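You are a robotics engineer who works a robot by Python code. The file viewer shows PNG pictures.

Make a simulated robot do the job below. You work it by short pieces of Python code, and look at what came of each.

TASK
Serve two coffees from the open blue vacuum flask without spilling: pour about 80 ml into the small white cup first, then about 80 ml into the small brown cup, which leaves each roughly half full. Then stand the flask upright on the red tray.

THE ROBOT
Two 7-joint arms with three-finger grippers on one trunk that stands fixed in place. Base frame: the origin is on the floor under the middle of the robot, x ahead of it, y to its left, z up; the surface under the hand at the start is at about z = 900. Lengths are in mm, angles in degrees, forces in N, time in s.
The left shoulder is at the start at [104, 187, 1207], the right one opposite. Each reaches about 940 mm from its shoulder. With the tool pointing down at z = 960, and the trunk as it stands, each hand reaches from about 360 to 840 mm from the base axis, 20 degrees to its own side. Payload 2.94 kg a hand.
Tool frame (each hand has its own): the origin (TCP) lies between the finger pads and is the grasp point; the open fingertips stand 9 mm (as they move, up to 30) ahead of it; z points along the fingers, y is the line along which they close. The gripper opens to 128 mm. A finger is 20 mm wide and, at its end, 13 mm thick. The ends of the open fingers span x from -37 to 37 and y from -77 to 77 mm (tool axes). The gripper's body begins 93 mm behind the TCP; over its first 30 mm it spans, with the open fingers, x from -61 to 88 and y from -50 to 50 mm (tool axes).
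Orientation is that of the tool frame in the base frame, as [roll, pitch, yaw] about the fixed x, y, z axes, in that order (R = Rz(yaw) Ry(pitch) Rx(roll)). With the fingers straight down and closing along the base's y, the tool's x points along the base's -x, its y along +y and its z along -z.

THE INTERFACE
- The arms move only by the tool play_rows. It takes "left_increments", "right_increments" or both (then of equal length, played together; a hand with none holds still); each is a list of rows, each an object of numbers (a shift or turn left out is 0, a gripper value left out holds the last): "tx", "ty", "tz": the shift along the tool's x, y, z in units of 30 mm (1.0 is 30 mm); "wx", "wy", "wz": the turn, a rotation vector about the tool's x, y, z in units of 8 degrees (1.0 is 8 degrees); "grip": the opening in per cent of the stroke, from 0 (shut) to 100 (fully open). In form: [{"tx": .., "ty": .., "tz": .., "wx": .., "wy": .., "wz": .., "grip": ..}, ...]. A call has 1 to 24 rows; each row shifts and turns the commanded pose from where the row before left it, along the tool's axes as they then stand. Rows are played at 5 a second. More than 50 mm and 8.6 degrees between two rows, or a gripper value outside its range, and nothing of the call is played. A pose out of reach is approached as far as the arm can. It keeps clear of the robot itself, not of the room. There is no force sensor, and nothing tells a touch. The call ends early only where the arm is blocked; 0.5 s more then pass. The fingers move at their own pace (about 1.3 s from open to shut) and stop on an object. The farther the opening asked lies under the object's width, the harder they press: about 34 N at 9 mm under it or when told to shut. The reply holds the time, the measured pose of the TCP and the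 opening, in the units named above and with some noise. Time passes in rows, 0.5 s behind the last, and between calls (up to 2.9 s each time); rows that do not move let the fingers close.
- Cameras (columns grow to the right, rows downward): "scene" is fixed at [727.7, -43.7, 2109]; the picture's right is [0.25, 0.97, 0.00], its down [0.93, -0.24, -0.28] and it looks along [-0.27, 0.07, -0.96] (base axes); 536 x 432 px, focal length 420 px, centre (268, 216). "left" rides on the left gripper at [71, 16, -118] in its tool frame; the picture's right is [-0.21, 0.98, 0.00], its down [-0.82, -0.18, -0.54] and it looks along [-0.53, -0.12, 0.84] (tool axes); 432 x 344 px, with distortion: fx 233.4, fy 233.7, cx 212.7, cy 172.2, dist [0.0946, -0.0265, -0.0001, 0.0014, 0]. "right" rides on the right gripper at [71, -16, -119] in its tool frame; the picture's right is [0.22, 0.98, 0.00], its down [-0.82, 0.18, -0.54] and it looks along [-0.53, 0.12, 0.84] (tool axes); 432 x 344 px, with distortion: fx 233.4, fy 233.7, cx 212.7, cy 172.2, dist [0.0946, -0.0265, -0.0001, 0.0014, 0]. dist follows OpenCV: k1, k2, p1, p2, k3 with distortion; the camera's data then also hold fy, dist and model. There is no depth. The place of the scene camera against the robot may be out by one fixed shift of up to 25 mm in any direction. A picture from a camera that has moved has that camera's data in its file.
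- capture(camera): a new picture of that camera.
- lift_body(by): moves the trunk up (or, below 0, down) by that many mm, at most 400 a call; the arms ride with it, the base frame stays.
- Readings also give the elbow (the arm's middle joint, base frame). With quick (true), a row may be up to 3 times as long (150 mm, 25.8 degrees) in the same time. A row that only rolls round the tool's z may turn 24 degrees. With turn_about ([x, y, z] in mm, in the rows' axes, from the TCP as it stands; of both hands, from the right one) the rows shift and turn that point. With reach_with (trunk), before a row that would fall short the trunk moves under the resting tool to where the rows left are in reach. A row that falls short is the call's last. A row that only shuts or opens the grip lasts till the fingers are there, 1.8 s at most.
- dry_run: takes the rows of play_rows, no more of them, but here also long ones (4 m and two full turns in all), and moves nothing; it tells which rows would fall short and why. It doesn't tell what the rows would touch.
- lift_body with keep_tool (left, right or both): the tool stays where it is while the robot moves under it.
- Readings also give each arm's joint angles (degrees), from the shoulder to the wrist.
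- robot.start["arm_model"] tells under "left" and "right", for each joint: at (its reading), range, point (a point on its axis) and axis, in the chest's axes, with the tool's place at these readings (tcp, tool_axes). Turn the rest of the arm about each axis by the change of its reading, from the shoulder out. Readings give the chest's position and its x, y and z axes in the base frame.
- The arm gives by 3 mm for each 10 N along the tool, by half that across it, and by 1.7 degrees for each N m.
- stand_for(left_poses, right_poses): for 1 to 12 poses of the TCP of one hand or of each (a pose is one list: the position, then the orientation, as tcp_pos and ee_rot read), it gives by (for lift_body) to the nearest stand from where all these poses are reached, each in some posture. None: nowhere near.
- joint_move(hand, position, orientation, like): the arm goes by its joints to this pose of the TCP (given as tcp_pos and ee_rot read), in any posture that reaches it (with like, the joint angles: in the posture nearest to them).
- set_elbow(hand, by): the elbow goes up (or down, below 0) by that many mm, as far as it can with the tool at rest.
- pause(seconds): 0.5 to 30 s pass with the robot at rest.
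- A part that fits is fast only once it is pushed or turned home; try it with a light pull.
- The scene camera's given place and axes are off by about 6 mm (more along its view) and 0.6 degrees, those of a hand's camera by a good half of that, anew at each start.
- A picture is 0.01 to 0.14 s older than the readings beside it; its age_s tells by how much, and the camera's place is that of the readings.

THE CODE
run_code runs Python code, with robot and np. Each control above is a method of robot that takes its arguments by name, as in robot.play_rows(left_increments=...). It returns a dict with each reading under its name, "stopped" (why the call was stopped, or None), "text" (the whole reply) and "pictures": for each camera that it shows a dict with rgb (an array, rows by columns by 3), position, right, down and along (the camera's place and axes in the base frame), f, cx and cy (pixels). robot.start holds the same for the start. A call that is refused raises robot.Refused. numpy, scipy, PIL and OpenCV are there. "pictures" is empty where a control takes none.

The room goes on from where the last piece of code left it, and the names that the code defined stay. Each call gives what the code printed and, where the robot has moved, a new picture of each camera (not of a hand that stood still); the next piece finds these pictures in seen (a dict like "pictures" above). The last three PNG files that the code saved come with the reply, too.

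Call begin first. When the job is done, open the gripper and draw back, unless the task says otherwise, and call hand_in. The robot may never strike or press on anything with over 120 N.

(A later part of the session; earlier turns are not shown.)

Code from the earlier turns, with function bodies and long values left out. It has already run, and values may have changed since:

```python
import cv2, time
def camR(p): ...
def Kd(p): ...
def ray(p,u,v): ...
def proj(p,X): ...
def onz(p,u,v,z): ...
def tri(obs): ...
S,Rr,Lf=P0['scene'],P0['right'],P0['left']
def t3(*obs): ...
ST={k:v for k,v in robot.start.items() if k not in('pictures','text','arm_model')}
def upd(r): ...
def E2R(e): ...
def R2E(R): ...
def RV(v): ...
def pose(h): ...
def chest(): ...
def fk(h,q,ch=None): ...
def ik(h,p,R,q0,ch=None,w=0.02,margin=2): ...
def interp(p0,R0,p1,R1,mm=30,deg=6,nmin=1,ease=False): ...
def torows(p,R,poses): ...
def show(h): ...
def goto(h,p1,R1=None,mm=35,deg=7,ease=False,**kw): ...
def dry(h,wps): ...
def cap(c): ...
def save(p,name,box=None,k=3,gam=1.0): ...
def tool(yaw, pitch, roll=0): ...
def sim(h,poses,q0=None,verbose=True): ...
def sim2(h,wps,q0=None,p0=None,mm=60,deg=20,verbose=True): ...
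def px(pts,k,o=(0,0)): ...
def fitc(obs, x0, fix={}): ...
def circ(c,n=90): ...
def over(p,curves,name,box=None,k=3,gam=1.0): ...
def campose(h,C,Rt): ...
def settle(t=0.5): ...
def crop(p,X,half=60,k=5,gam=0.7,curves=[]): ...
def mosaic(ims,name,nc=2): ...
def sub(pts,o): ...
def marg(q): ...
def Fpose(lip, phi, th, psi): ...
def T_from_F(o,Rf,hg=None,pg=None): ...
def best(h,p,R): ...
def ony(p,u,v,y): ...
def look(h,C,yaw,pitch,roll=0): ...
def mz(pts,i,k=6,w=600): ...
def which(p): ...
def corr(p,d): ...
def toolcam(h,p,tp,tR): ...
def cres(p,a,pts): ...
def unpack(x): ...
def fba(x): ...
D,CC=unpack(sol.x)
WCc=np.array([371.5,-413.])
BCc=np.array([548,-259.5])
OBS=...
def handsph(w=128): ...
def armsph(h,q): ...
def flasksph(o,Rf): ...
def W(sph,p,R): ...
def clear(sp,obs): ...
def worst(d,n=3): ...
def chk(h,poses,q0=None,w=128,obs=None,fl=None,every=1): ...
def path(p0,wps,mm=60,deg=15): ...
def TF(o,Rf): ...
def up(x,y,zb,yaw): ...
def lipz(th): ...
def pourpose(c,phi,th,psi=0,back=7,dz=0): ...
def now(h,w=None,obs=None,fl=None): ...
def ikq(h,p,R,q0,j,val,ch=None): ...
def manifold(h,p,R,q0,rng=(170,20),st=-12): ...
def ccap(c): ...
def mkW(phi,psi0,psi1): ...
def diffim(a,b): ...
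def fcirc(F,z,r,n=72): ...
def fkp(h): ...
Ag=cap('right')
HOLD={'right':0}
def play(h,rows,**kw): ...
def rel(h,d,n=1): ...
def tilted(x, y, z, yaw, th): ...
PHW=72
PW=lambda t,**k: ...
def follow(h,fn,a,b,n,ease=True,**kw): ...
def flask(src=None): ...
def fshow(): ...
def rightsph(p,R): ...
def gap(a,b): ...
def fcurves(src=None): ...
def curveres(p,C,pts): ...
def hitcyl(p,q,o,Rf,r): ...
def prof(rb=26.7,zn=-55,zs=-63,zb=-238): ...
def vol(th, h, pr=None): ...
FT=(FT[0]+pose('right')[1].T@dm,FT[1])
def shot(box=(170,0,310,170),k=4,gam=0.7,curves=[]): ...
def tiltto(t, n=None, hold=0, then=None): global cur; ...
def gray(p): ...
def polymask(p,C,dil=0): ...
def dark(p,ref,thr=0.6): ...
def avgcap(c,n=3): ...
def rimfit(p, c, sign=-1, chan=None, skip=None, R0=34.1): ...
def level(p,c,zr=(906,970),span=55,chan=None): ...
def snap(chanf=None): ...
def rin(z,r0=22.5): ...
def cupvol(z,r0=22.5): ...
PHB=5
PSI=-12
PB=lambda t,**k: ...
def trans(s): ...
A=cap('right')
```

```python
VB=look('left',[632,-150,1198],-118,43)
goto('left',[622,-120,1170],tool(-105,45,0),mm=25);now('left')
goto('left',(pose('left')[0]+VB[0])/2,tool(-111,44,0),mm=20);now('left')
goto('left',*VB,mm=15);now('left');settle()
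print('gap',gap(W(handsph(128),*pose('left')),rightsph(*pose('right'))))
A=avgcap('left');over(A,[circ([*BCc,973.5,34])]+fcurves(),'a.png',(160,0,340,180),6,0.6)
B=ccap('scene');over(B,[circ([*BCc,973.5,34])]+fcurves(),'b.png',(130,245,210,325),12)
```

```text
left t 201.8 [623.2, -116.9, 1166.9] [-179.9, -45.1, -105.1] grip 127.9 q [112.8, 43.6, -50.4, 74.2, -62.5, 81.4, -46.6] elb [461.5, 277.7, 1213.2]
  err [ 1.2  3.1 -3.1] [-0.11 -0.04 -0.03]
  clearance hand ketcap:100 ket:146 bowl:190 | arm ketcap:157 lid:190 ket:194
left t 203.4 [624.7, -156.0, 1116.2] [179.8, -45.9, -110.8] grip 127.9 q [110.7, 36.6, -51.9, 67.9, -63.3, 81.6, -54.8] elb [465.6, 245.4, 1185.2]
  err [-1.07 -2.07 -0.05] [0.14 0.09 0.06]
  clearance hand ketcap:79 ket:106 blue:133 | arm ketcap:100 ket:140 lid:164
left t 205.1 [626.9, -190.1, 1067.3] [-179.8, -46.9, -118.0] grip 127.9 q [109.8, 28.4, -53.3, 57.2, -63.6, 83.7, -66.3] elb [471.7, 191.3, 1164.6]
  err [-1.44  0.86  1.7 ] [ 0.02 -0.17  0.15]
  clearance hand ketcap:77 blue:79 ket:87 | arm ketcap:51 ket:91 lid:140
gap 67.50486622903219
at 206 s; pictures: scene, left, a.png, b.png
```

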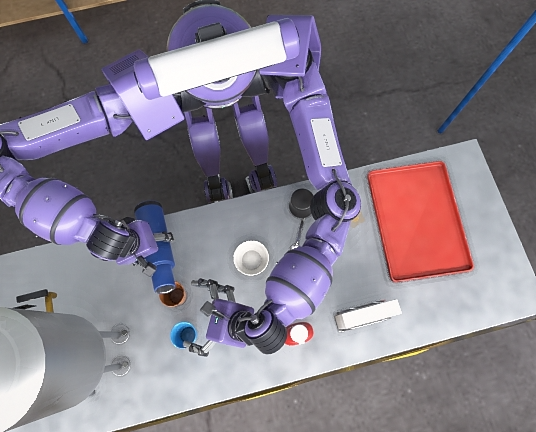

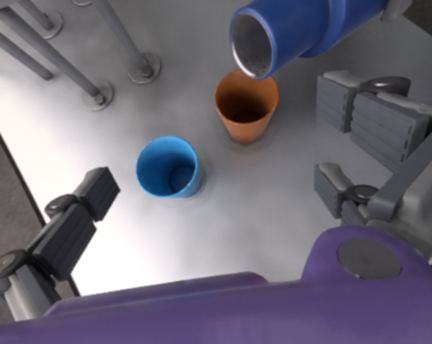

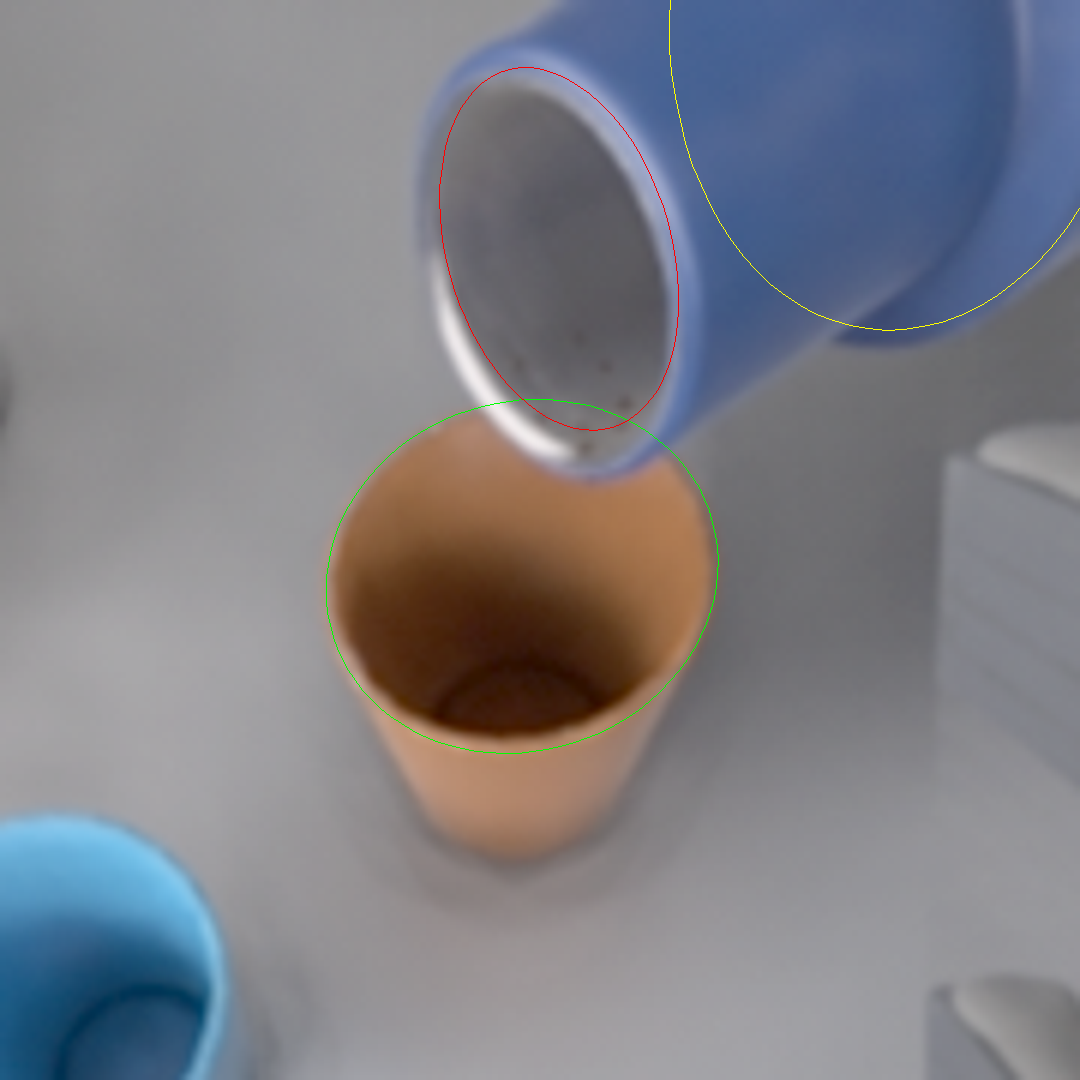

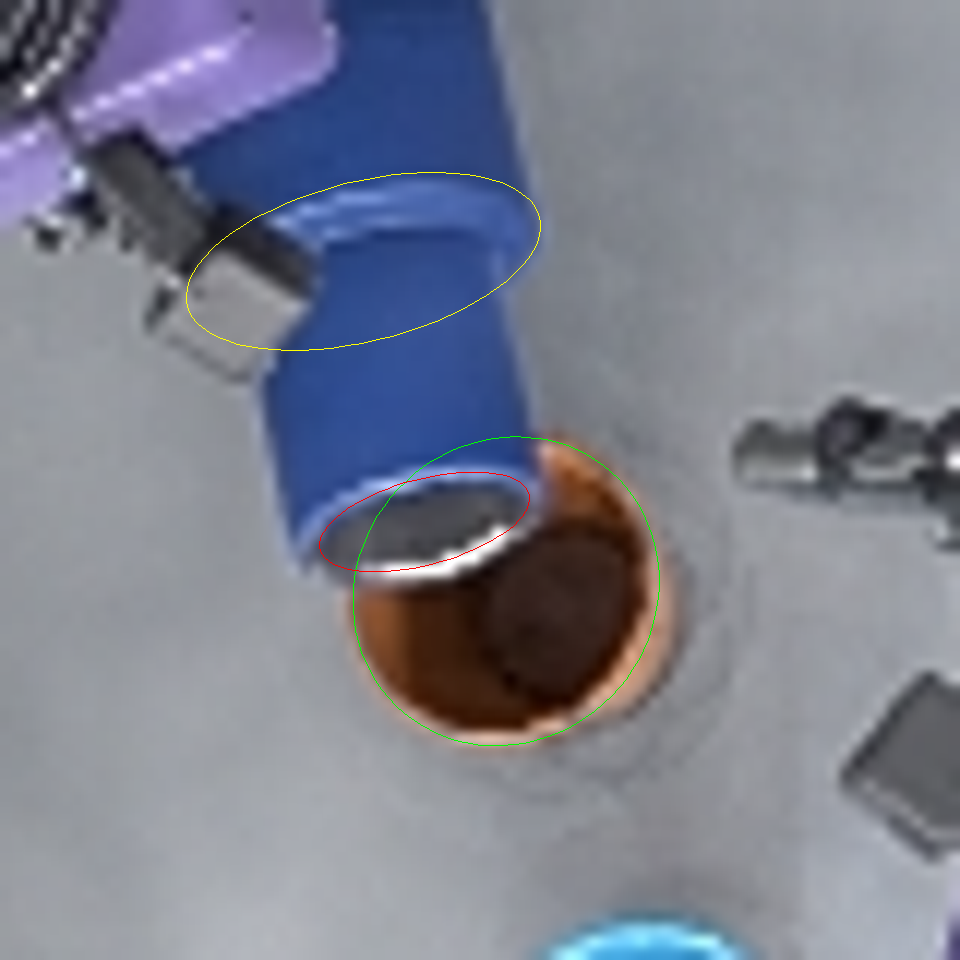

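```python
def chroma(p):
    a=p['rgb'].astype(float);return cv2.GaussianBlur((a[...,0]-a[...,2])/(a.sum(2)+40)*200,(0,0),0.5)
c,n=rimfit(A,BCc,chan=p_ if (p_:=None) else A['rgb'][...,0].astype(float)-A['rgb'][...,2],R0=33.9);print(c,n);CL=c[:2].copy();CUP=BCc;REF=A
PF=lambda t:PB(t,dz=2)
follow('right',lambda t:PB(t,dz=2+(82-t)*0.5),76,82,8);cur=82.;settle();fshow();now('right',fl=FT)
LOG=[]
tiltto(84.0,3);snap(chroma)
tiltto(85.2,3);snap(chroma)
tiltto(86.0,2);snap(chroma)
tiltto(86.4,2);snap(chroma)
tiltto(83,3);snap(chroma);settle(1.0);snap(chroma)
mosaic([over(x[2],[],None,(195,15,315,160),4,0.55) for x in LOG[-6:]],'a.png',3)
```

```text
[ 548.92 -259.33   33.77] 19
right t 207.9 [412.7, -269.5, 1007.7] [-167.8, 11.4, 9.1] grip 73.2 q [69.7, 99.0, -35.0, 123.2, -64.2, 89.6, 38.9] elb [214.9, -537.4, 1242.4]
  lip [ 544.4 -259.1  999.4] tilt 81.84 | fk lip [ 542.7 -258.6  998.4] tilt 81.85
  clearance hand white:57 table:68 brown:70 | arm urn:106 tap:131 lever:151 | fl brown:16 table:50 white:69
209.4 84.0 z 913.75 ml 16  lip [ 544.6 -258.9  998.6] tilt 83.83 | fk lip [ 544.2 -259.2  998.5] tilt 83.65
211.4 85.2 z 910.0 ml 10  lip [ 544.6 -258.3  997.5] tilt 85.24 | fk lip [ 545.  -256.7  997.2] tilt 85.31
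213.1 86.0 z 918.25 ml 25  lip [ 544.6 -258.3  998.9] tilt 85.84 | fk lip [ 545.3 -258.5  999.3] tilt 85.74
214.6 86.4 z 922.375 ml 32  lip [ 544.4 -258.2  998.4] tilt 86.16 | fk lip [ 544.8 -258.7  998. ] tilt 86.17
216.5 83 z 927.0 ml 42  lip [ 543.9 -258.4  999.1] tilt 82.84 | fk lip [ 544.4 -259.4  998.6] tilt 82.79
218.4 83 z 927.5 ml 43  lip [ 544.1 -257.8  998.9] tilt 82.95 | fk lip [ 544.7 -259.   998.7] tilt 82.82
at 218 s; pictures: scene, right, a.png
```

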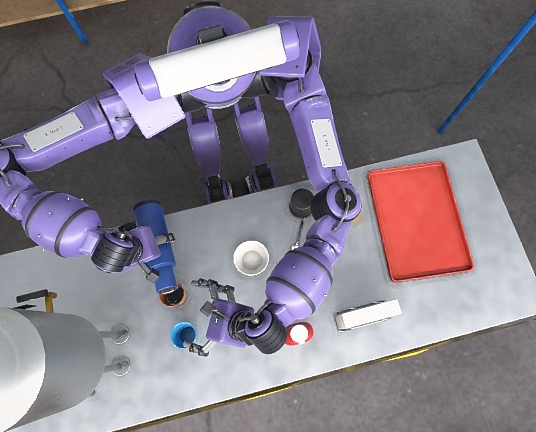

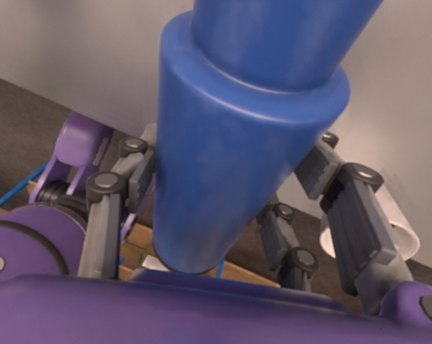

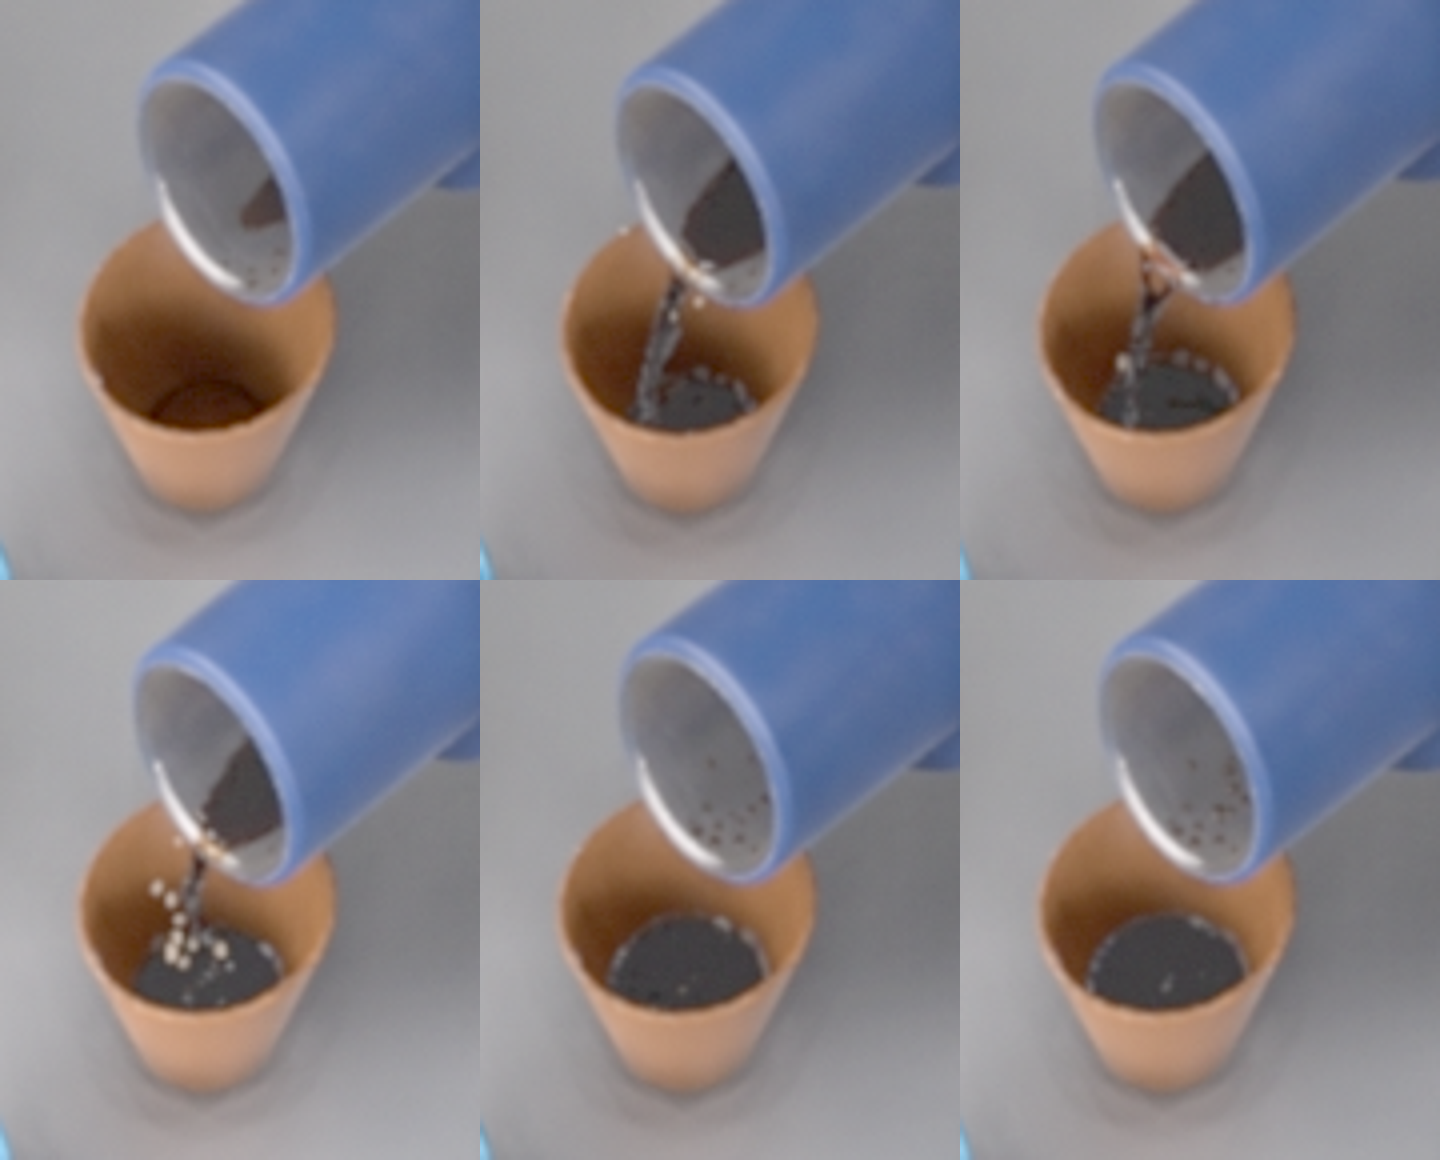

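```python
dB=np.array([np.cos(np.radians(PHB)),np.sin(np.radians(PHB)),0])
rel('right',-3*dB+[0,-1,-3],2);fshow();now('right',fl=FT)
LOG=[]
tiltto(86.7,4);v=snap(chroma)
while v<63 and cur<89.5:
    tiltto(cur+0.6,2);v=snap(chroma)
tiltto(84.5,3);snap(chroma);settle(1.0);snap(chroma)
mosaic([over(x[2],[],None,(195,15,315,160),4,0.55) for x in LOG[-6:]],'a.png',3)
```

```text
lip [ 541.3 -260.7  995.4] tilt 82.85 | fk lip [ 541.2 -261.5  995.1] tilt 82.89
  clearance hand white:55 table:66 brown:74 | arm urn:104 tap:129 lever:150 | fl brown:12 table:50 white:67
220.5 86.7 z 927.75 ml 43  lip [ 542.1 -259.5  996.3] tilt 86.45 | fk lip [ 541.6 -259.9  996.8] tilt 86.32
222.1 87.3 z 932.25 ml 53  lip [ 541.4 -259.9  996.9] tilt 87.02 | fk lip [ 541.8 -260.   997.1] tilt 86.93
223.8 87.9 z 938.5 ml 67  lip [ 542.9 -261.6  996.6] tilt 87.77 | fk lip [ 541.5 -261.6  996. ] tilt 87.80
225.6 84.5 z 942.25 ml 76  lip [ 543.3 -260.3  996.7] tilt 84.45 | fk lip [ 541.8 -260.   995.6] tilt 84.42
227.6 84.5 z 942.75 ml 77  lip [ 543.5 -260.5  996.6] tilt 84.55 | fk lip [ 542.1 -260.1  995.3] tilt 84.51
at 228 s; pictures: scene, a.png
```

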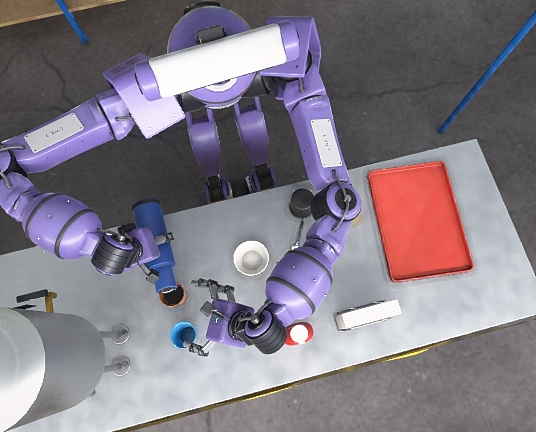

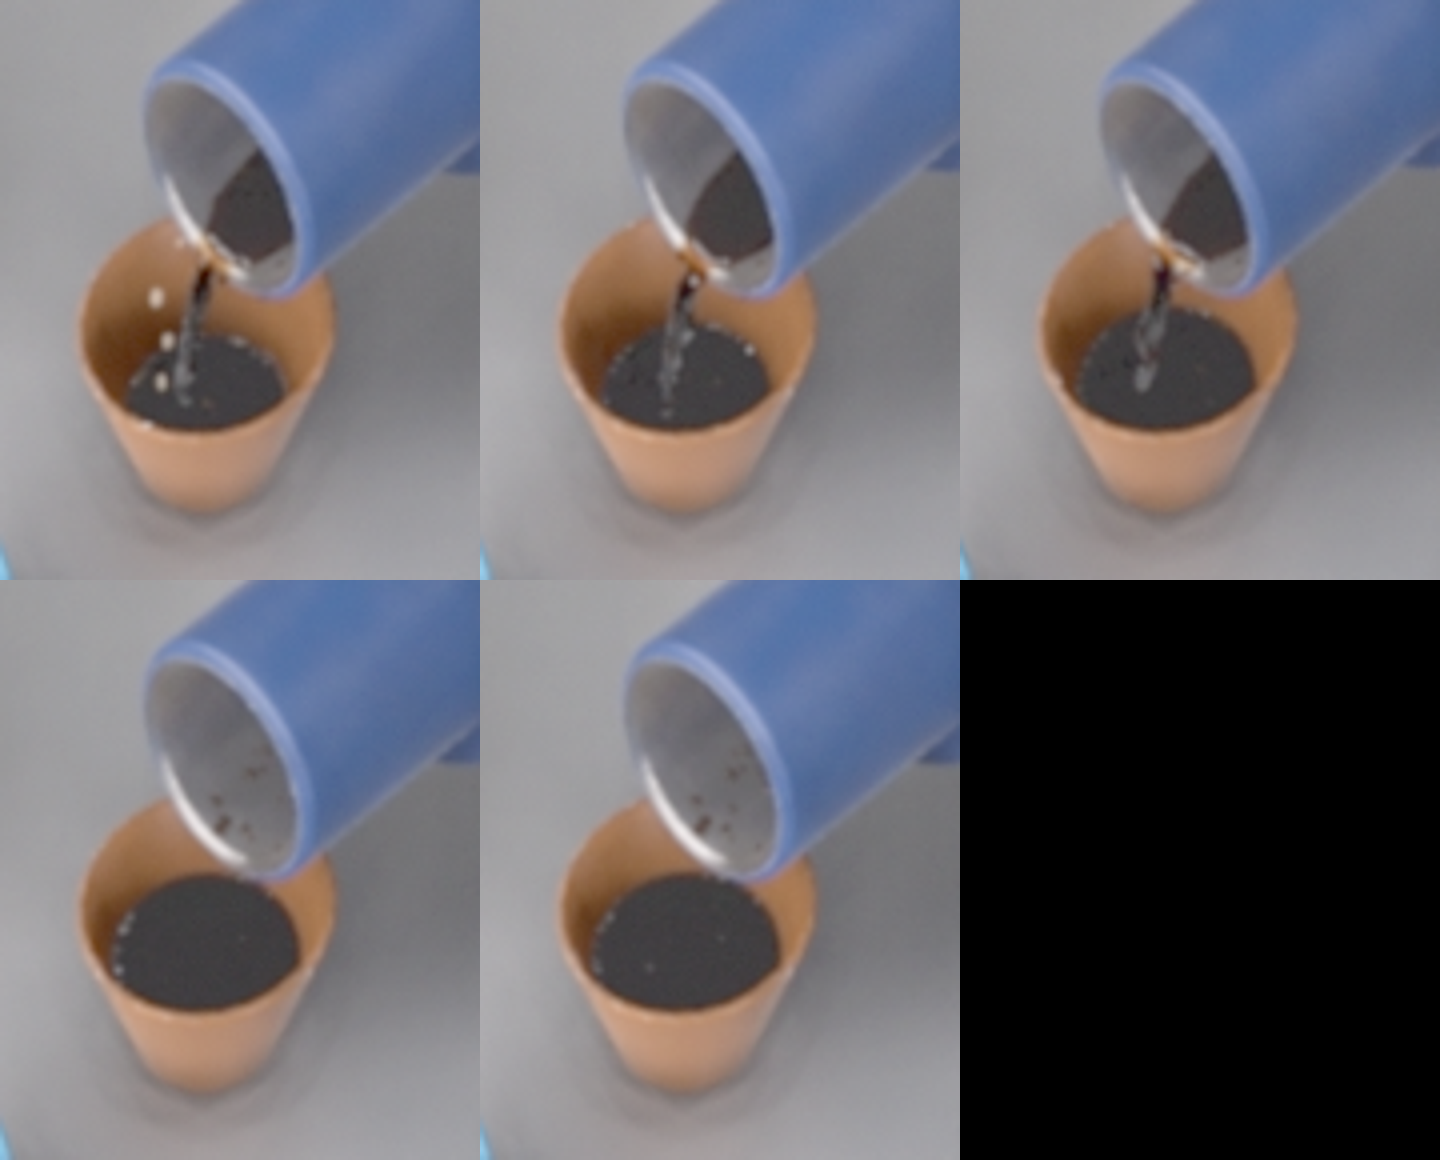

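```python
A=avgcap('left');rb=A['rgb'][...,0].astype(float)-A['rgb'][...,2]
c,n=rimfit(A,BCc,chan=rb,R0=33.9);print(c,n)
for nm,ch in(('chroma',chroma(A)),('R-B',rb),('R',A['rgb'][...,0].astype(float))):
    z,zs,pts=level(A,c[:2],span=100,chan=ch,zr=(930,955));print(nm,z,round(cupvol(z),1),fitc([(A,pts)],[*c[:2],z,rin(z)],{0:c[0],1:c[1]}),zs)
over(A,[circ([*c[:2],973.5,c[2]]),circ([*c[:2],z,rin(z)])],'a.png',(200,55,300,155),10,0.6)
```

```text
[ 549.08 -259.16   33.83] 15
chroma 943.25 78.0 (array([ 549.08, -259.16,  942.05,   28.13]), 1.07) [949.25 939.75 939.75 939.75 940.75 941.75 941.75 941.5  943.5  941.75 940.75 940.   939.25 938.5  941.   941.5  942.75 943.   943.   943.5  943.25 943.25
 943.75 943.5  944.5  945.   946.   947.   945.25 946.25 946.5  947.5  945.5  946.75 943.25 946.   946.  ]
R-B 945.5 83.5 (array([ 549.08, -259.16,  942.51,   28.83]), 1.05) [945.   945.   946.25 943.75 946.25 945.75 945.75 945.5  944.75 943.5  941.25 940.   939.5  938.5  941.75 943.25 944.5  945.   945.25 945.25 945.75 945.75
 945.5  946.25 945.5  945.75 946.   946.25 946.25 946.75 946.75 947.5  944.5  946.   943.75 946.75 949.5 ]
R 945.125 82.6 (array([ 549.08, -259.16,  948.06,   26.43]), 0.79) [944.75 945.   944.5  945.5  945.25 945.25 945.   946.   944.75 945.5  945.5  945.5  945.75 945.5  945.75 945.75 945.75 945.5  945.5  945.   945.   940.
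 942.   940.5  942.75 938.75 942.   932.25 935.75 949.75]
at 228 s; pictures: a.png
```

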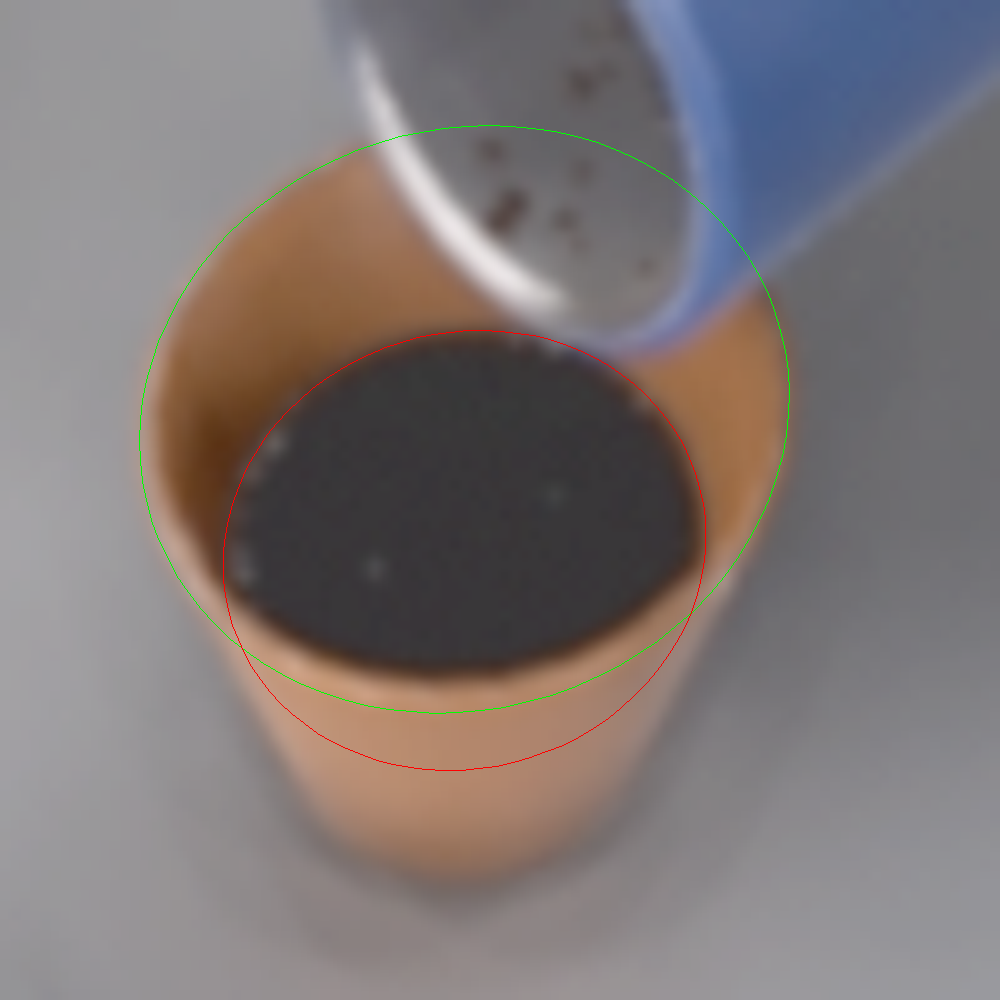

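```python
tiltto(78,6);tiltto(70,8);settle(1.0);fshow();now('right',fl=FT)
A=avgcap('left');rb=A['rgb'][...,0].astype(float)-A['rgb'][...,2]
c,n=rimfit(A,BCc,chan=rb,R0=33.9);print(c,n)
for nm,ch in(('R-B',rb),('R',A['rgb'][...,0].astype(float))):
    z,zs,pts=level(A,c[:2],span=90,chan=ch,zr=(930,955));print(nm,z,round(cupvol(z),1))
save(A,'a.png',gam=0.7)
goto('left',[622,-125,1170],tool(-107,45,0),mm=20);now('left')
goto('left',[580,60,1230],tool(-75,48,0),mm=30);now('left')
goto('left',[520,330,1230],tool(-20,55,0),mm=35);now('left')
```

```text
lip [ 543.7 -260.7 1031.7] tilt 69.79 | fk lip [ 542.8 -260.8 1031.3] tilt 69.96
  clearance hand white:56 brown:67 table:78 | arm urn:146 tap:168 lever:188 | fl brown:31 table:31 white:65
[ 548.96 -259.23   33.8 ] 26
R-B 945.375 83.2
R 945.0 82.3
left t 234.2 [622.3, -126.7, 1171.0] [-180.0, -45.3, -107.3] grip 127.9 q [114.3, 41.9, -50.1, 71.3, -61.8, 83.5, -48.6] elb [460.7, 269.0, 1212.9]
  err [ 0.3 -1.7  1. ] [-0.29  0.09 -0.3 ]
  clearance hand ketcap:106 ket:151 blue:195 | arm ketcap:152 lid:186 ket:192
left t 236.2 [581.1, 58.8, 1227.8] [-179.9, -41.8, -75.0] grip 127.9 q [110.4, 76.4, -45.1, 103.4, -63.1, 75.2, -15.6] elb [353.2, 452.3, 1254.6]
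  err [ 1.1 -1.2 -2.2] [ 0.21 -0.02  0.07]
  clearance hand ketcap:129 ket:172 nap:220 | arm lid:251 table:268 nap2:321
left t 238.4 [519.5, 332.5, 1234.9] [179.9, -35.2, -19.7] grip 127.9 q [101.1, 119.7, -44.1, 117.6, -66.5, 71.6, 13.7] elb [108.8, 532.6, 1319.6]
  err [-0.5  2.5  4.9] [-0.14 -0.16  0.24]
  clearance hand lid:269 nap2:273 nap:279 | arm table:330 lid:335 nap2:479
at 238 s; pictures: scene, right, left, a.png
```

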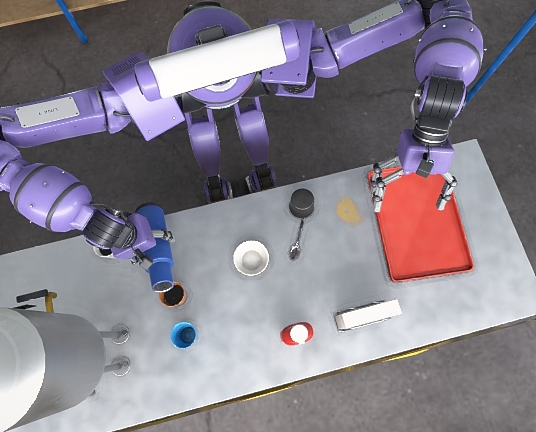

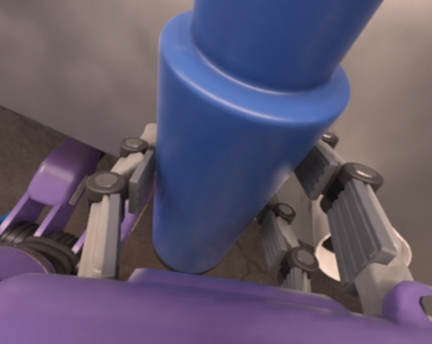

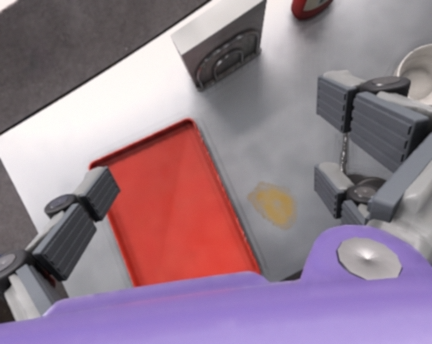

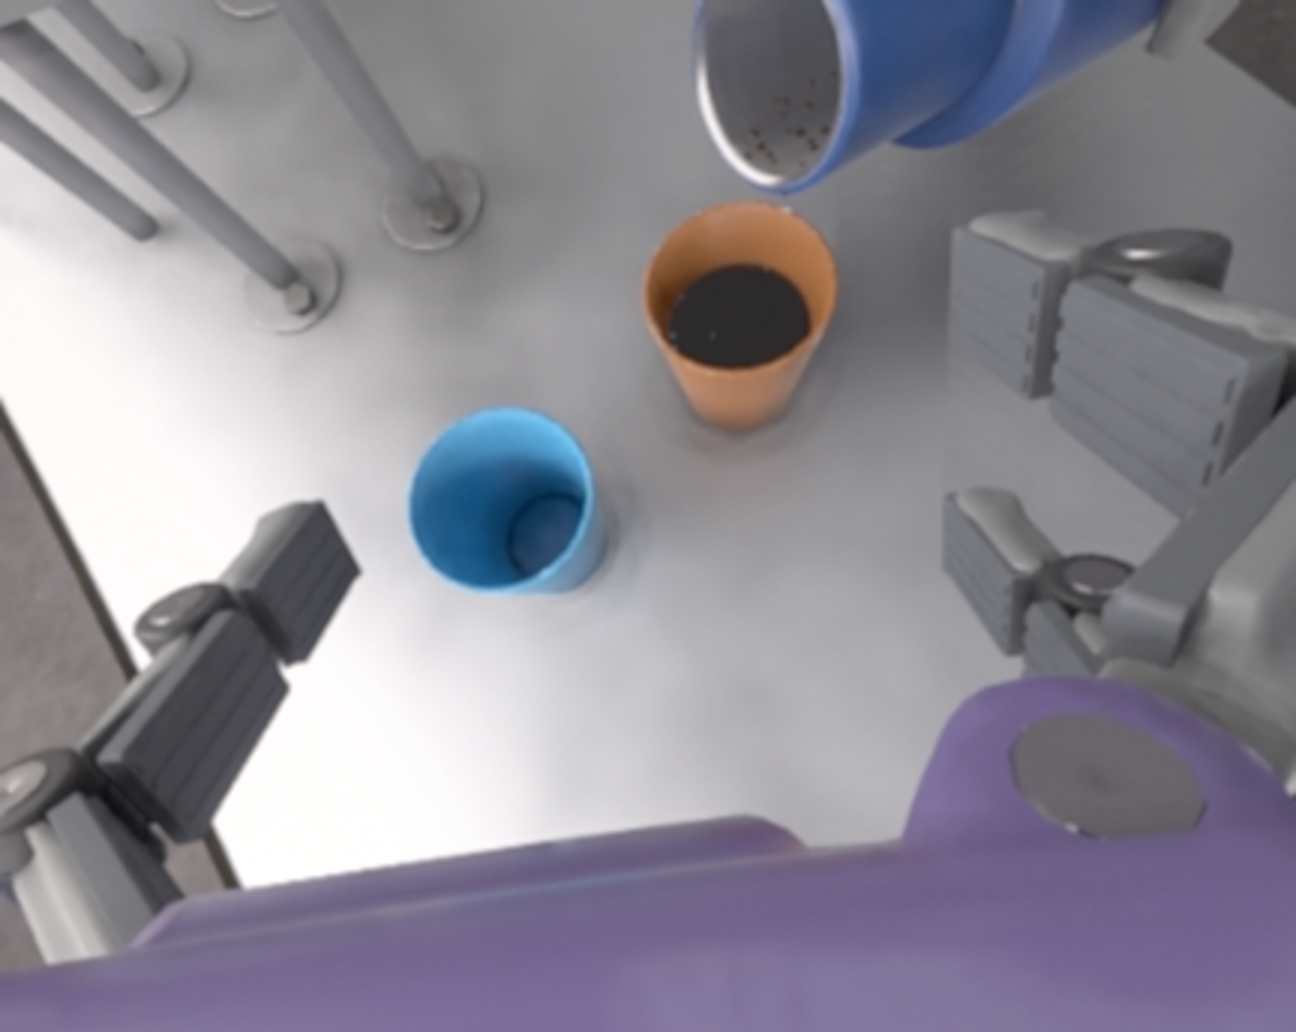

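```python
Sc=corr(S,D['scene'])
print('pole foot',onz(Sc,441,131,0),[onz(Sc,536,12,z).round(0) for z in(400,600,800)])
TRAY=np.array([onz(Sc,u,v,915) for u,v in((367,171),(443,161),(473,268),(393,281))]);print(TRAY,TRAY.mean(0))
A=ccap('left');print('corner',tri([(Sc,393,281),(A,191,120)]),tri([(Sc,473,268),(A,90,165)]))
LPK=(np.array([470,760,1230.]),tool(35,50,0))
chk('left',path(pose('left'),[LPK],100))
TP=np.array([520,450.])
UPR=[PB(55,dz=30),PB(45,dz=80),tilted(520,-200,1180,35,25),tilted(560,-50,1190,60,10),tilted(560,200,1170,80,0),tilted(*TP,1130,88,0),tilted(*TP,1030,88,0)]
q=chk('right',path(pose('right'),UPR,50,10),None,74,fl=FT,every=2)
```

```text
pole foot [-112.4 1173.3    0. ] [array([-449., 1637.,  400.]), array([-311., 1440.,  600.]), array([-174., 1244.,  800.])]
[[323.14 377.34 915.  ]
 [350.26 614.68 915.  ]
 [683.15 576.49 915.  ]
 [660.9  342.74 915.  ]] [504.36 477.81 915.  ]
corner (array([660.24, 344.63, 907.79]), [0.5, 0.5]) (array([683.58, 570.7 , 921.38]), [2.2, 2.2])
[ 510.  418. 1234.] q[101. 128. -51. 114. -67.  68.  12.] e0/0 elb[  58.  523. 1331.] | hand nap2:281 nap:300 | arm table:344
[ 500.  504. 1233.] q[100. 133. -56. 108. -68.  66.  11.] e0/0 elb[  31.  515. 1337.] | hand table:304 nap2:309 | arm table:352
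[ 490.  589. 1232.] q[ 98. 135. -60. 101. -71.  64.  11.] e0/0 elb[  22.  512. 1340.] | hand table:303 nap2:357 | arm table:355
[ 480.  674. 1231.] q[ 96. 134. -63.  91. -74.  62.  13.] e0/0 elb[  30.  513. 1341.] | hand table:302 nap2:412 | arm table:353
[ 470.  760. 1230.] q[ 94. 131. -64.  78. -76.  62.  14.] e0/0 elb[  53.  519. 1337.] | hand table:301 nap2:478 | arm table:347
[ 418. -271. 1042.] q[ 72. 119. -37. 134. -63.  66.  32.] e0/0 elb[ 133. -527. 1327.] | hand white:69 brown:74 | arm urn:170 | fl table:49 brown:63
[ 429. -269. 1110.] q[ 80. 129. -38. 136. -59.  59.  28.] e0/0 elb[  78. -511. 1360.] | hand white:119 brown:124 | arm urn:206 | fl white:81 table:100
[ 463. -246. 1158.] q[ 84. 126. -34. 135. -62.  56.  25.] e0/0 elb[  83. -517. 1351.] | hand urn:145 brown:149 | arm urn:211 | fl brown:109 white:118
[ 520. -200. 1180.] q[ 84. 115. -32. 132. -73.  49.  18.] e0/0 elb[ 142. -531. 1316.] | hand urn:154 brown:164 | arm urn:182 | fl brown:79 blue:132
[ 540. -125. 1185.] q[ 86. 101. -32. 130. -78.  47.  15.] e0/0 elb[ 215. -531. 1266.] | hand urn:176 brown:181 | arm urn:153 | fl brown:105 bowl:115
[ 560.  -50. 1190.] q[ 88.  87. -34. 126. -80.  45.   6.] e0/0 elb[ 289. -506. 1216.] | hand ketcap:145 ket:153 | arm urn:126 | fl bowl:115 ket:121
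[ 560.   33. 1183.] q[ 94.  73. -40. 123. -88.  45.   9.] e0/0 elb[ 355. -459. 1185.] | hand ketcap:107 ket:122 | arm tap:87 | fl ket:91 ketcap:111
[ 560.  117. 1177.] q[ 97.  60. -45. 118. -94.  43.   8.] e0/0 elb[ 406. -398. 1159.] | hand ketcap:109 ket:127 | arm tap:80 | fl ket:106 nap:127
[ 560.  200. 1170.] q[100.  48. -49. 110. -94.  40.   2.] e0/0 elb[ 441. -328. 1139.] | hand ketcap:127 nap:135 | arm urn:102 | fl nap:103 nap2:113
[ 547.  283. 1157.] q[ 104.   37.  -53.  103. -101.   39.    4.] e0/0 elb[ 462. -254. 1134.] | hand nap2:136 nap:140 | arm brown:99 | fl nap2:115 nap:132
[ 533.  367. 1143.] q[ 107.   25.  -56.   93. -103.   37.    3.] e0/0 elb[ 467. -177. 1132.] | hand nap2:145 nap:162 | arm brown:109 | fl table:121 nap2:154
[ 520.  450. 1130.] q[ 111.   13.  -58.   78. -100.   35.   -5.] e0/0 elb[ 455.  -97. 1134.] | hand nap2:168 table:189 | arm bowl:120 | fl table:108 nap2:213
[ 520.  450. 1030.] q[ 102.   11.  -63.   77. -102.   29.  -11.] e0/0 elb[ 442. -102. 1076.] | hand table:89 lid:130 | arm bowl:65 | fl table:8 nap2:213
at 238 s; pictures: none, as the robot has not moved
```

```python
goto('left',[480,740,1240],tool(20,55,0),mm=35);now('left')
dry('right',UPR)
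follow('right',lambda t:PB(t,back=5,dz=(70-t)*80/25),70,45,20);now('right',fl=FT)
goto('right',*UPR[2],mm=14,deg=3,ease=True);now('right',fl=FT)
goto('right',*UPR[3],mm=16,deg=3,ease=True);now('right',fl=FT)
A=cap('right');save(diffim(Ag,A),'a.png',k=2)
```

```text
left t 241.4 [479.3, 738.2, 1239.6] [-179.6, -35.0, 19.6] grip 127.9 q [95.7, 126.2, -61.1, 69.7, -68.7, 71.7, -6.1] elb [78.8, 530.2, 1330.8]
  err [-0.7 -1.8 -0.4] [ 0.31  0.11 -0.17]
  clearance hand table:312 nap2:467 nap:515 | arm table:340 lid:345 bowl:507
every row is in reach
right t 245.9 [432.3, -267.6, 1148.1] [-170.7, -25.3, 9.7] grip 73.2 q [82.4, 132.1, -35.2, 135.4, -55.7, 58.7, 26.0] elb [54.4, -504.1, 1368.3]
  clearance hand urn:147 white:152 brown:162 | arm urn:220 tap:290 lever:304 | fl white:100 table:133 brown:139
right t 249.2 [520.0, -199.9, 1178.2] [-179.8, -44.8, 34.6] grip 73.2 q [79.8, 115.6, -28.4, 132.1, -72.8, 49.0, 18.7] elb [139.0, -529.6, 1320.0]
  err [ 0.   0.1 -1.8] [ 0.    0.25 -0.26]
  clearance hand urn:154 brown:162 blue:180 | arm urn:182 tap:246 lever:263 | fl brown:77 blue:131 table:150
right t 252.7 [559.1, -49.4, 1190.5] [179.3, -60.1, 60.9] grip 73.2 q [87.5, 86.0, -32.9, 125.6, -80.2, 45.6, 5.6] elb [288.2, -506.2, 1211.9]
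  err [-0.9  0.6  0.5] [-0.09 -0.35  0.29]
  clearance hand ketcap:145 ket:154 urn:180 | arm urn:126 tap:144 lever:149 | fl bowl:116 ket:121 ketcap:136
at 253 s; pictures: scene, right, left, a.png
```

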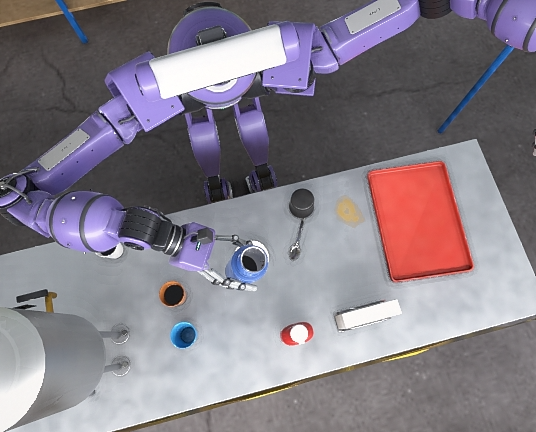

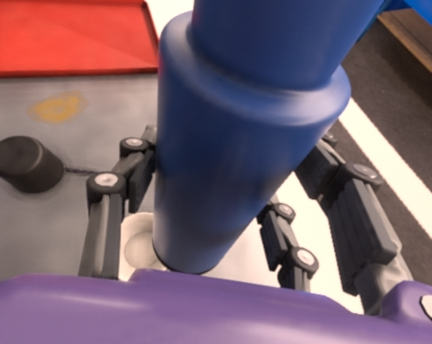

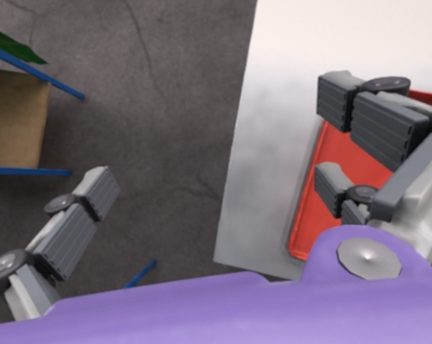

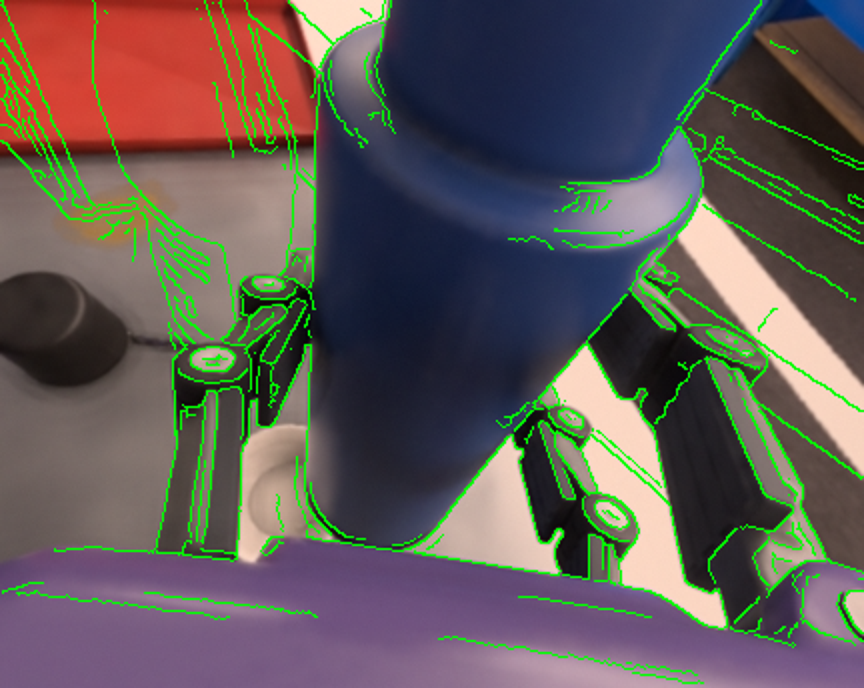

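```python
goto('right',*tilted(560,80,1185,70,5),mm=20,deg=3,ease=True);now('right',fl=FT)
goto('right',*UPR[4],mm=20,deg=3,ease=True);now('right',fl=FT)
TP=np.array([510,460.])
goto('right',*tilted(*TP,1130,87,0),mm=20,deg=3,ease=True);now('right',fl=FT)
goto('right',*tilted(*TP,1065,87,0),mm=12,deg=3,ease=True);now('right',fl=FT);settle();fshow()
A=cap('right');save(diffim(Ag,A),'a.png',k=2)
```

```text
right t 255.1 [562.0, 80.3, 1186.2] [-179.6, -65.1, 69.2] grip 73.2 q [95.7, 64.9, -40.6, 120.7, -93.0, 46.1, 10.4] elb [387.4, -422.8, 1165.0]
  err [2.  0.3 1.2] [ 0.15  0.12 -0.44]
  clearance hand ketcap:109 ket:125 nap:189 | arm tap:76 urn:95 tap2:99 | fl ket:92 ketcap:114 bowl:124
right t 257.6 [559.5, 198.7, 1168.8] [-179.8, -70.0, 79.7] grip 73.2 q [98.5, 47.2, -46.7, 110.1, -95.3, 41.4, 1.6] elb [440.7, -327.6, 1127.5]
  err [-0.5 -1.3 -1.2] [ 0.01  0.07 -0.11]
  clearance hand ketcap:127 nap:135 ket:144 | arm white:104 urn:105 brown:111 | fl nap:103 nap2:114 lid:143
right t 262.2 [508.7, 460.0, 1128.7] [179.9, -69.7, 87.1] grip 73.2 q [110.1, 11.0, -57.3, 79.2, -105.4, 36.0, 0.0] elb [450.1, -84.9, 1129.8]
  err [-1.3  0.  -1.3] [-0.3  -0.02  0.01]
  clearance hand nap2:181 table:187 nap:207 | arm bowl:113 lid:149 brown:156 | fl table:106 nap2:228 lid:269
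right t 264.1 [509.6, 460.1, 1066.6] [179.7, -70.1, 88.0] grip 73.2 q [104.5, 10.1, -60.7, 78.0, -106.1, 31.2, -4.5] elb [441.9, -95.0, 1092.7]
  err [-0.4  0.1  1.6] [ 0.1  -0.11  0.72]
  clearance hand table:125 nap2:154 lid:157 | arm bowl:79 lid:101 table:124 | fl table:44 nap2:228 lid:267
  lip [ 489.4  465.4 1196.2] tilt 0.10 | fk lip [ 490.5  457.7 1193.2] tilt 0.63
at 265 s; pictures: scene, right, a.png
```

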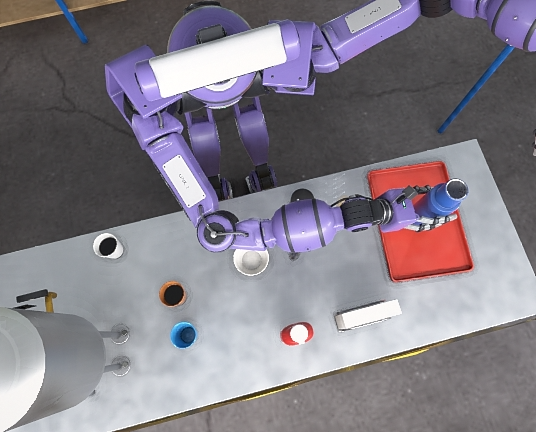

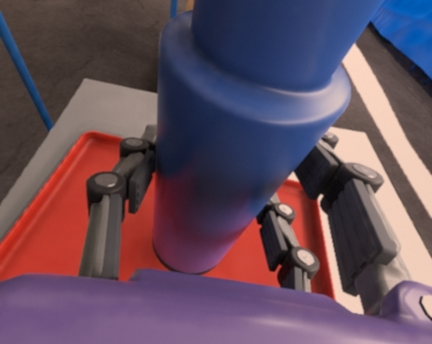

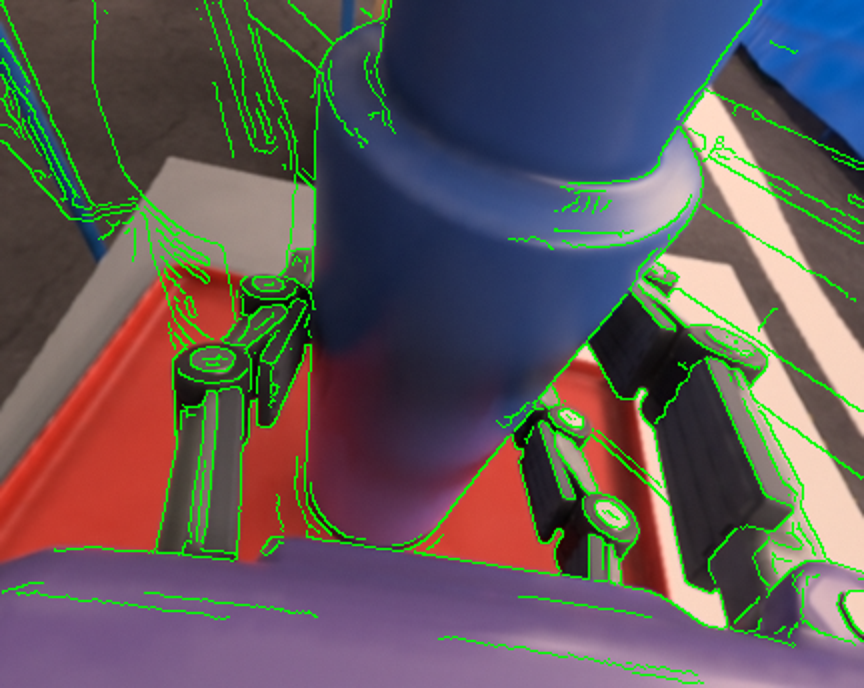

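```python
goto('right',*tilted(*TP,1038,87.5,0),mm=7,ease=True);now('right',fl=FT);settle()
z0=(pose('right')[0][2]+fkp('right')[0][2])/2;cmd=z0
for i in range(7):
    rel('right',[0,0,-3],2);settle(0.5);cmd-=3
    z=(pose('right')[0][2]+fkp('right')[0][2])/2;print(round(cmd,1),pose('right')[0],fkp('right')[0],ST['right_ee_rot'],round(z-cmd,1))
    if z-cmd>2.6: break
A=cap('right');save(diffim(Ag,A),'a.png',k=2);now('right',fl=FT)
```

```text
right t 266.4 [508.4, 459.4, 1036.0] [179.7, -70.0, 87.7] grip 73.2 q [102.0, 9.6, -62.0, 77.3, -106.6, 29.3, -6.3] elb [435.6, -90.6, 1074.7]
  err [-1.6 -0.6 -2. ] [-0.   -0.1  -0.08]
  clearance hand table:95 lid:130 nap2:150 | arm bowl:63 lid:79 table:107 | fl table:14 nap2:228 lid:266
1033.1 [ 508.3  461.6 1033.2] [ 508.27  461.21 1032.9 ] [179.7, -70.0, 87.7] -0.1
1030.1 [ 509.9  459.6 1031. ] [ 509.9   459.22 1029.53] [179.7, -70.0, 87.7] 0.2
1027.1 [ 508.8  459.6 1028.6] [ 510.81  458.91 1028.2 ] [179.7, -70.1, 87.8] 1.3
1024.1 [ 508.9  460.  1027.6] [ 509.3   459.13 1026.34] [178.8, -70.1, 88.7] 2.9
  clearance hand table:86 lid:124 nap2:149 | arm bowl:58 lid:72 table:101 | fl table:5 nap2:228 lid:267
at 272 s; pictures: scene, right, a.png
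```

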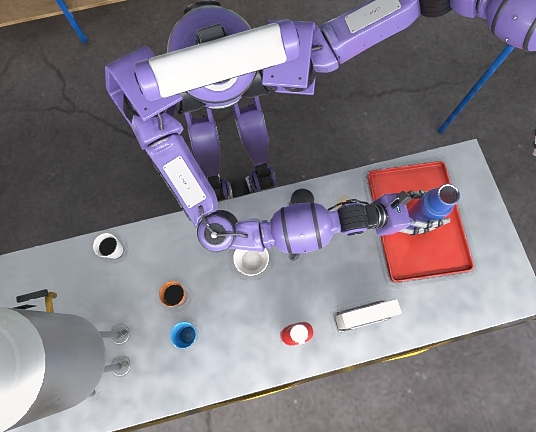

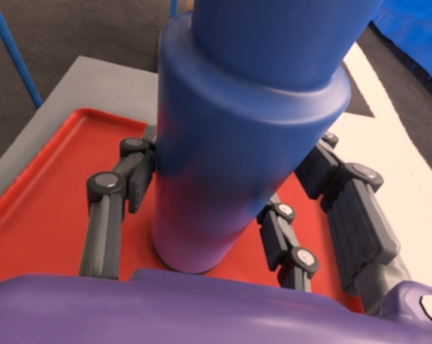

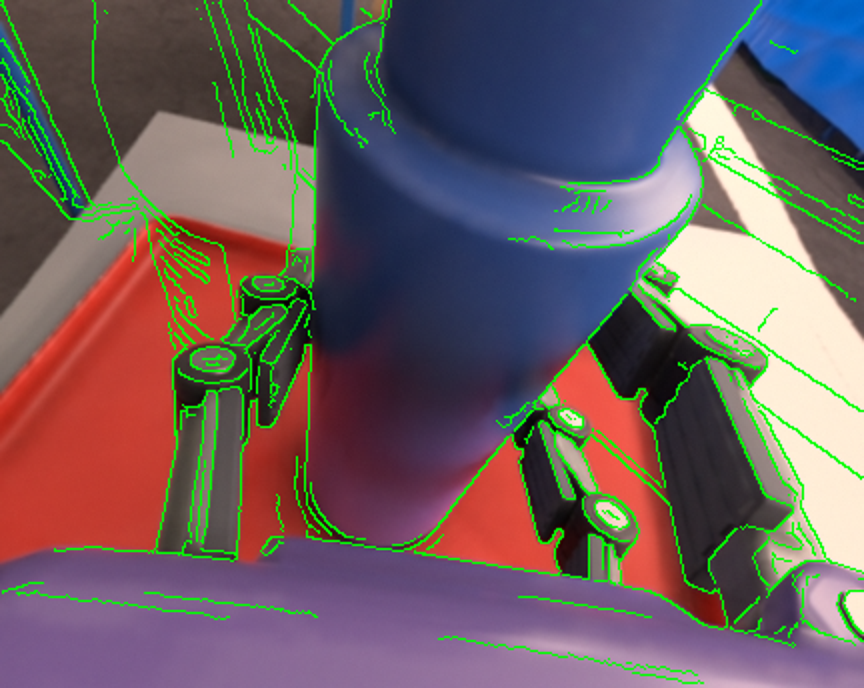

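```python
HOLD['right']=None
play('right',[{'grip':63}]);settle();play('right',[{'grip':100}]);settle();show('right')
p,R=pose('right');FO={**OBS,'flask':(509,465,38,900,1103),'neck':(509,465,27,1103,1158)}
BK=[(p-110*R[:,2]+[0,0,25],R),(np.array([500,230,1230.]),tool(80,35,0))]
chk('right',path((p,R),BK,40),None,128,obs=FO);
```

```text
right t 274.8 [509.0, 460.7, 1024.5] [-179.8, -70.3, 87.5] grip 128.0 q [100.9, 9.3, -62.4, 76.7, -106.0, 28.3, -8.0] elb [435.8, -89.4, 1066.5]
[ 508.  435. 1040.] q[ 100.   13.  -61.   83. -108.   30.   -5.] e0/0 elb[ 443. -118. 1071.] | hand flask:25 neck:49 | arm bowl:65
[ 507.  409. 1056.] q[ 100.   17.  -60.   88. -108.   32.   -2.] e0/0 elb[ 449. -143. 1075.] | hand flask:35 neck:51 | arm bowl:77
[ 506.  383. 1071.] q[ 100.   21.  -59.   93. -108.   34.   -0.] e0/0 elb[ 453. -168. 1080.] | hand flask:52 neck:63 | arm brown:75
[ 505.  357. 1087.] q[ 100.   25.  -58.   98. -107.   35.    1.] e0/0 elb[ 456. -192. 1085.] | hand flask:72 neck:83 | arm brown:68
[ 504.  332. 1115.] q[ 102.   29.  -56.  102. -107.   41.    7.] e0/0 elb[ 462. -210. 1111.] | hand flask:100 neck:105 | arm brown:83
[ 503.  306. 1144.] q[ 106.   33.  -54.  105. -105.   46.   11.] e0/0 elb[ 466. -226. 1139.] | hand flask:126 neck:128 | arm brown:105
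[ 502.  281. 1173.] q[ 109.   36.  -52.  107. -101.   51.   13.] e0/0 elb[ 467. -241. 1168.] | hand neck:154 flask:157 | arm brown:131
[ 501.  255. 1201.] q[112.  39. -50. 108. -97.  56.  15.] e0/0 elb[ 466. -255. 1196.] | hand neck:180 nap:188 | arm urn:142
[ 500.  230. 1230.] q[116.  42. -48. 109. -93.  61.  16.] e0/0 elb[ 462. -268. 1224.] | hand neck:209 nap:211 | arm urn:134
at 275 s; pictures: scene, right
```

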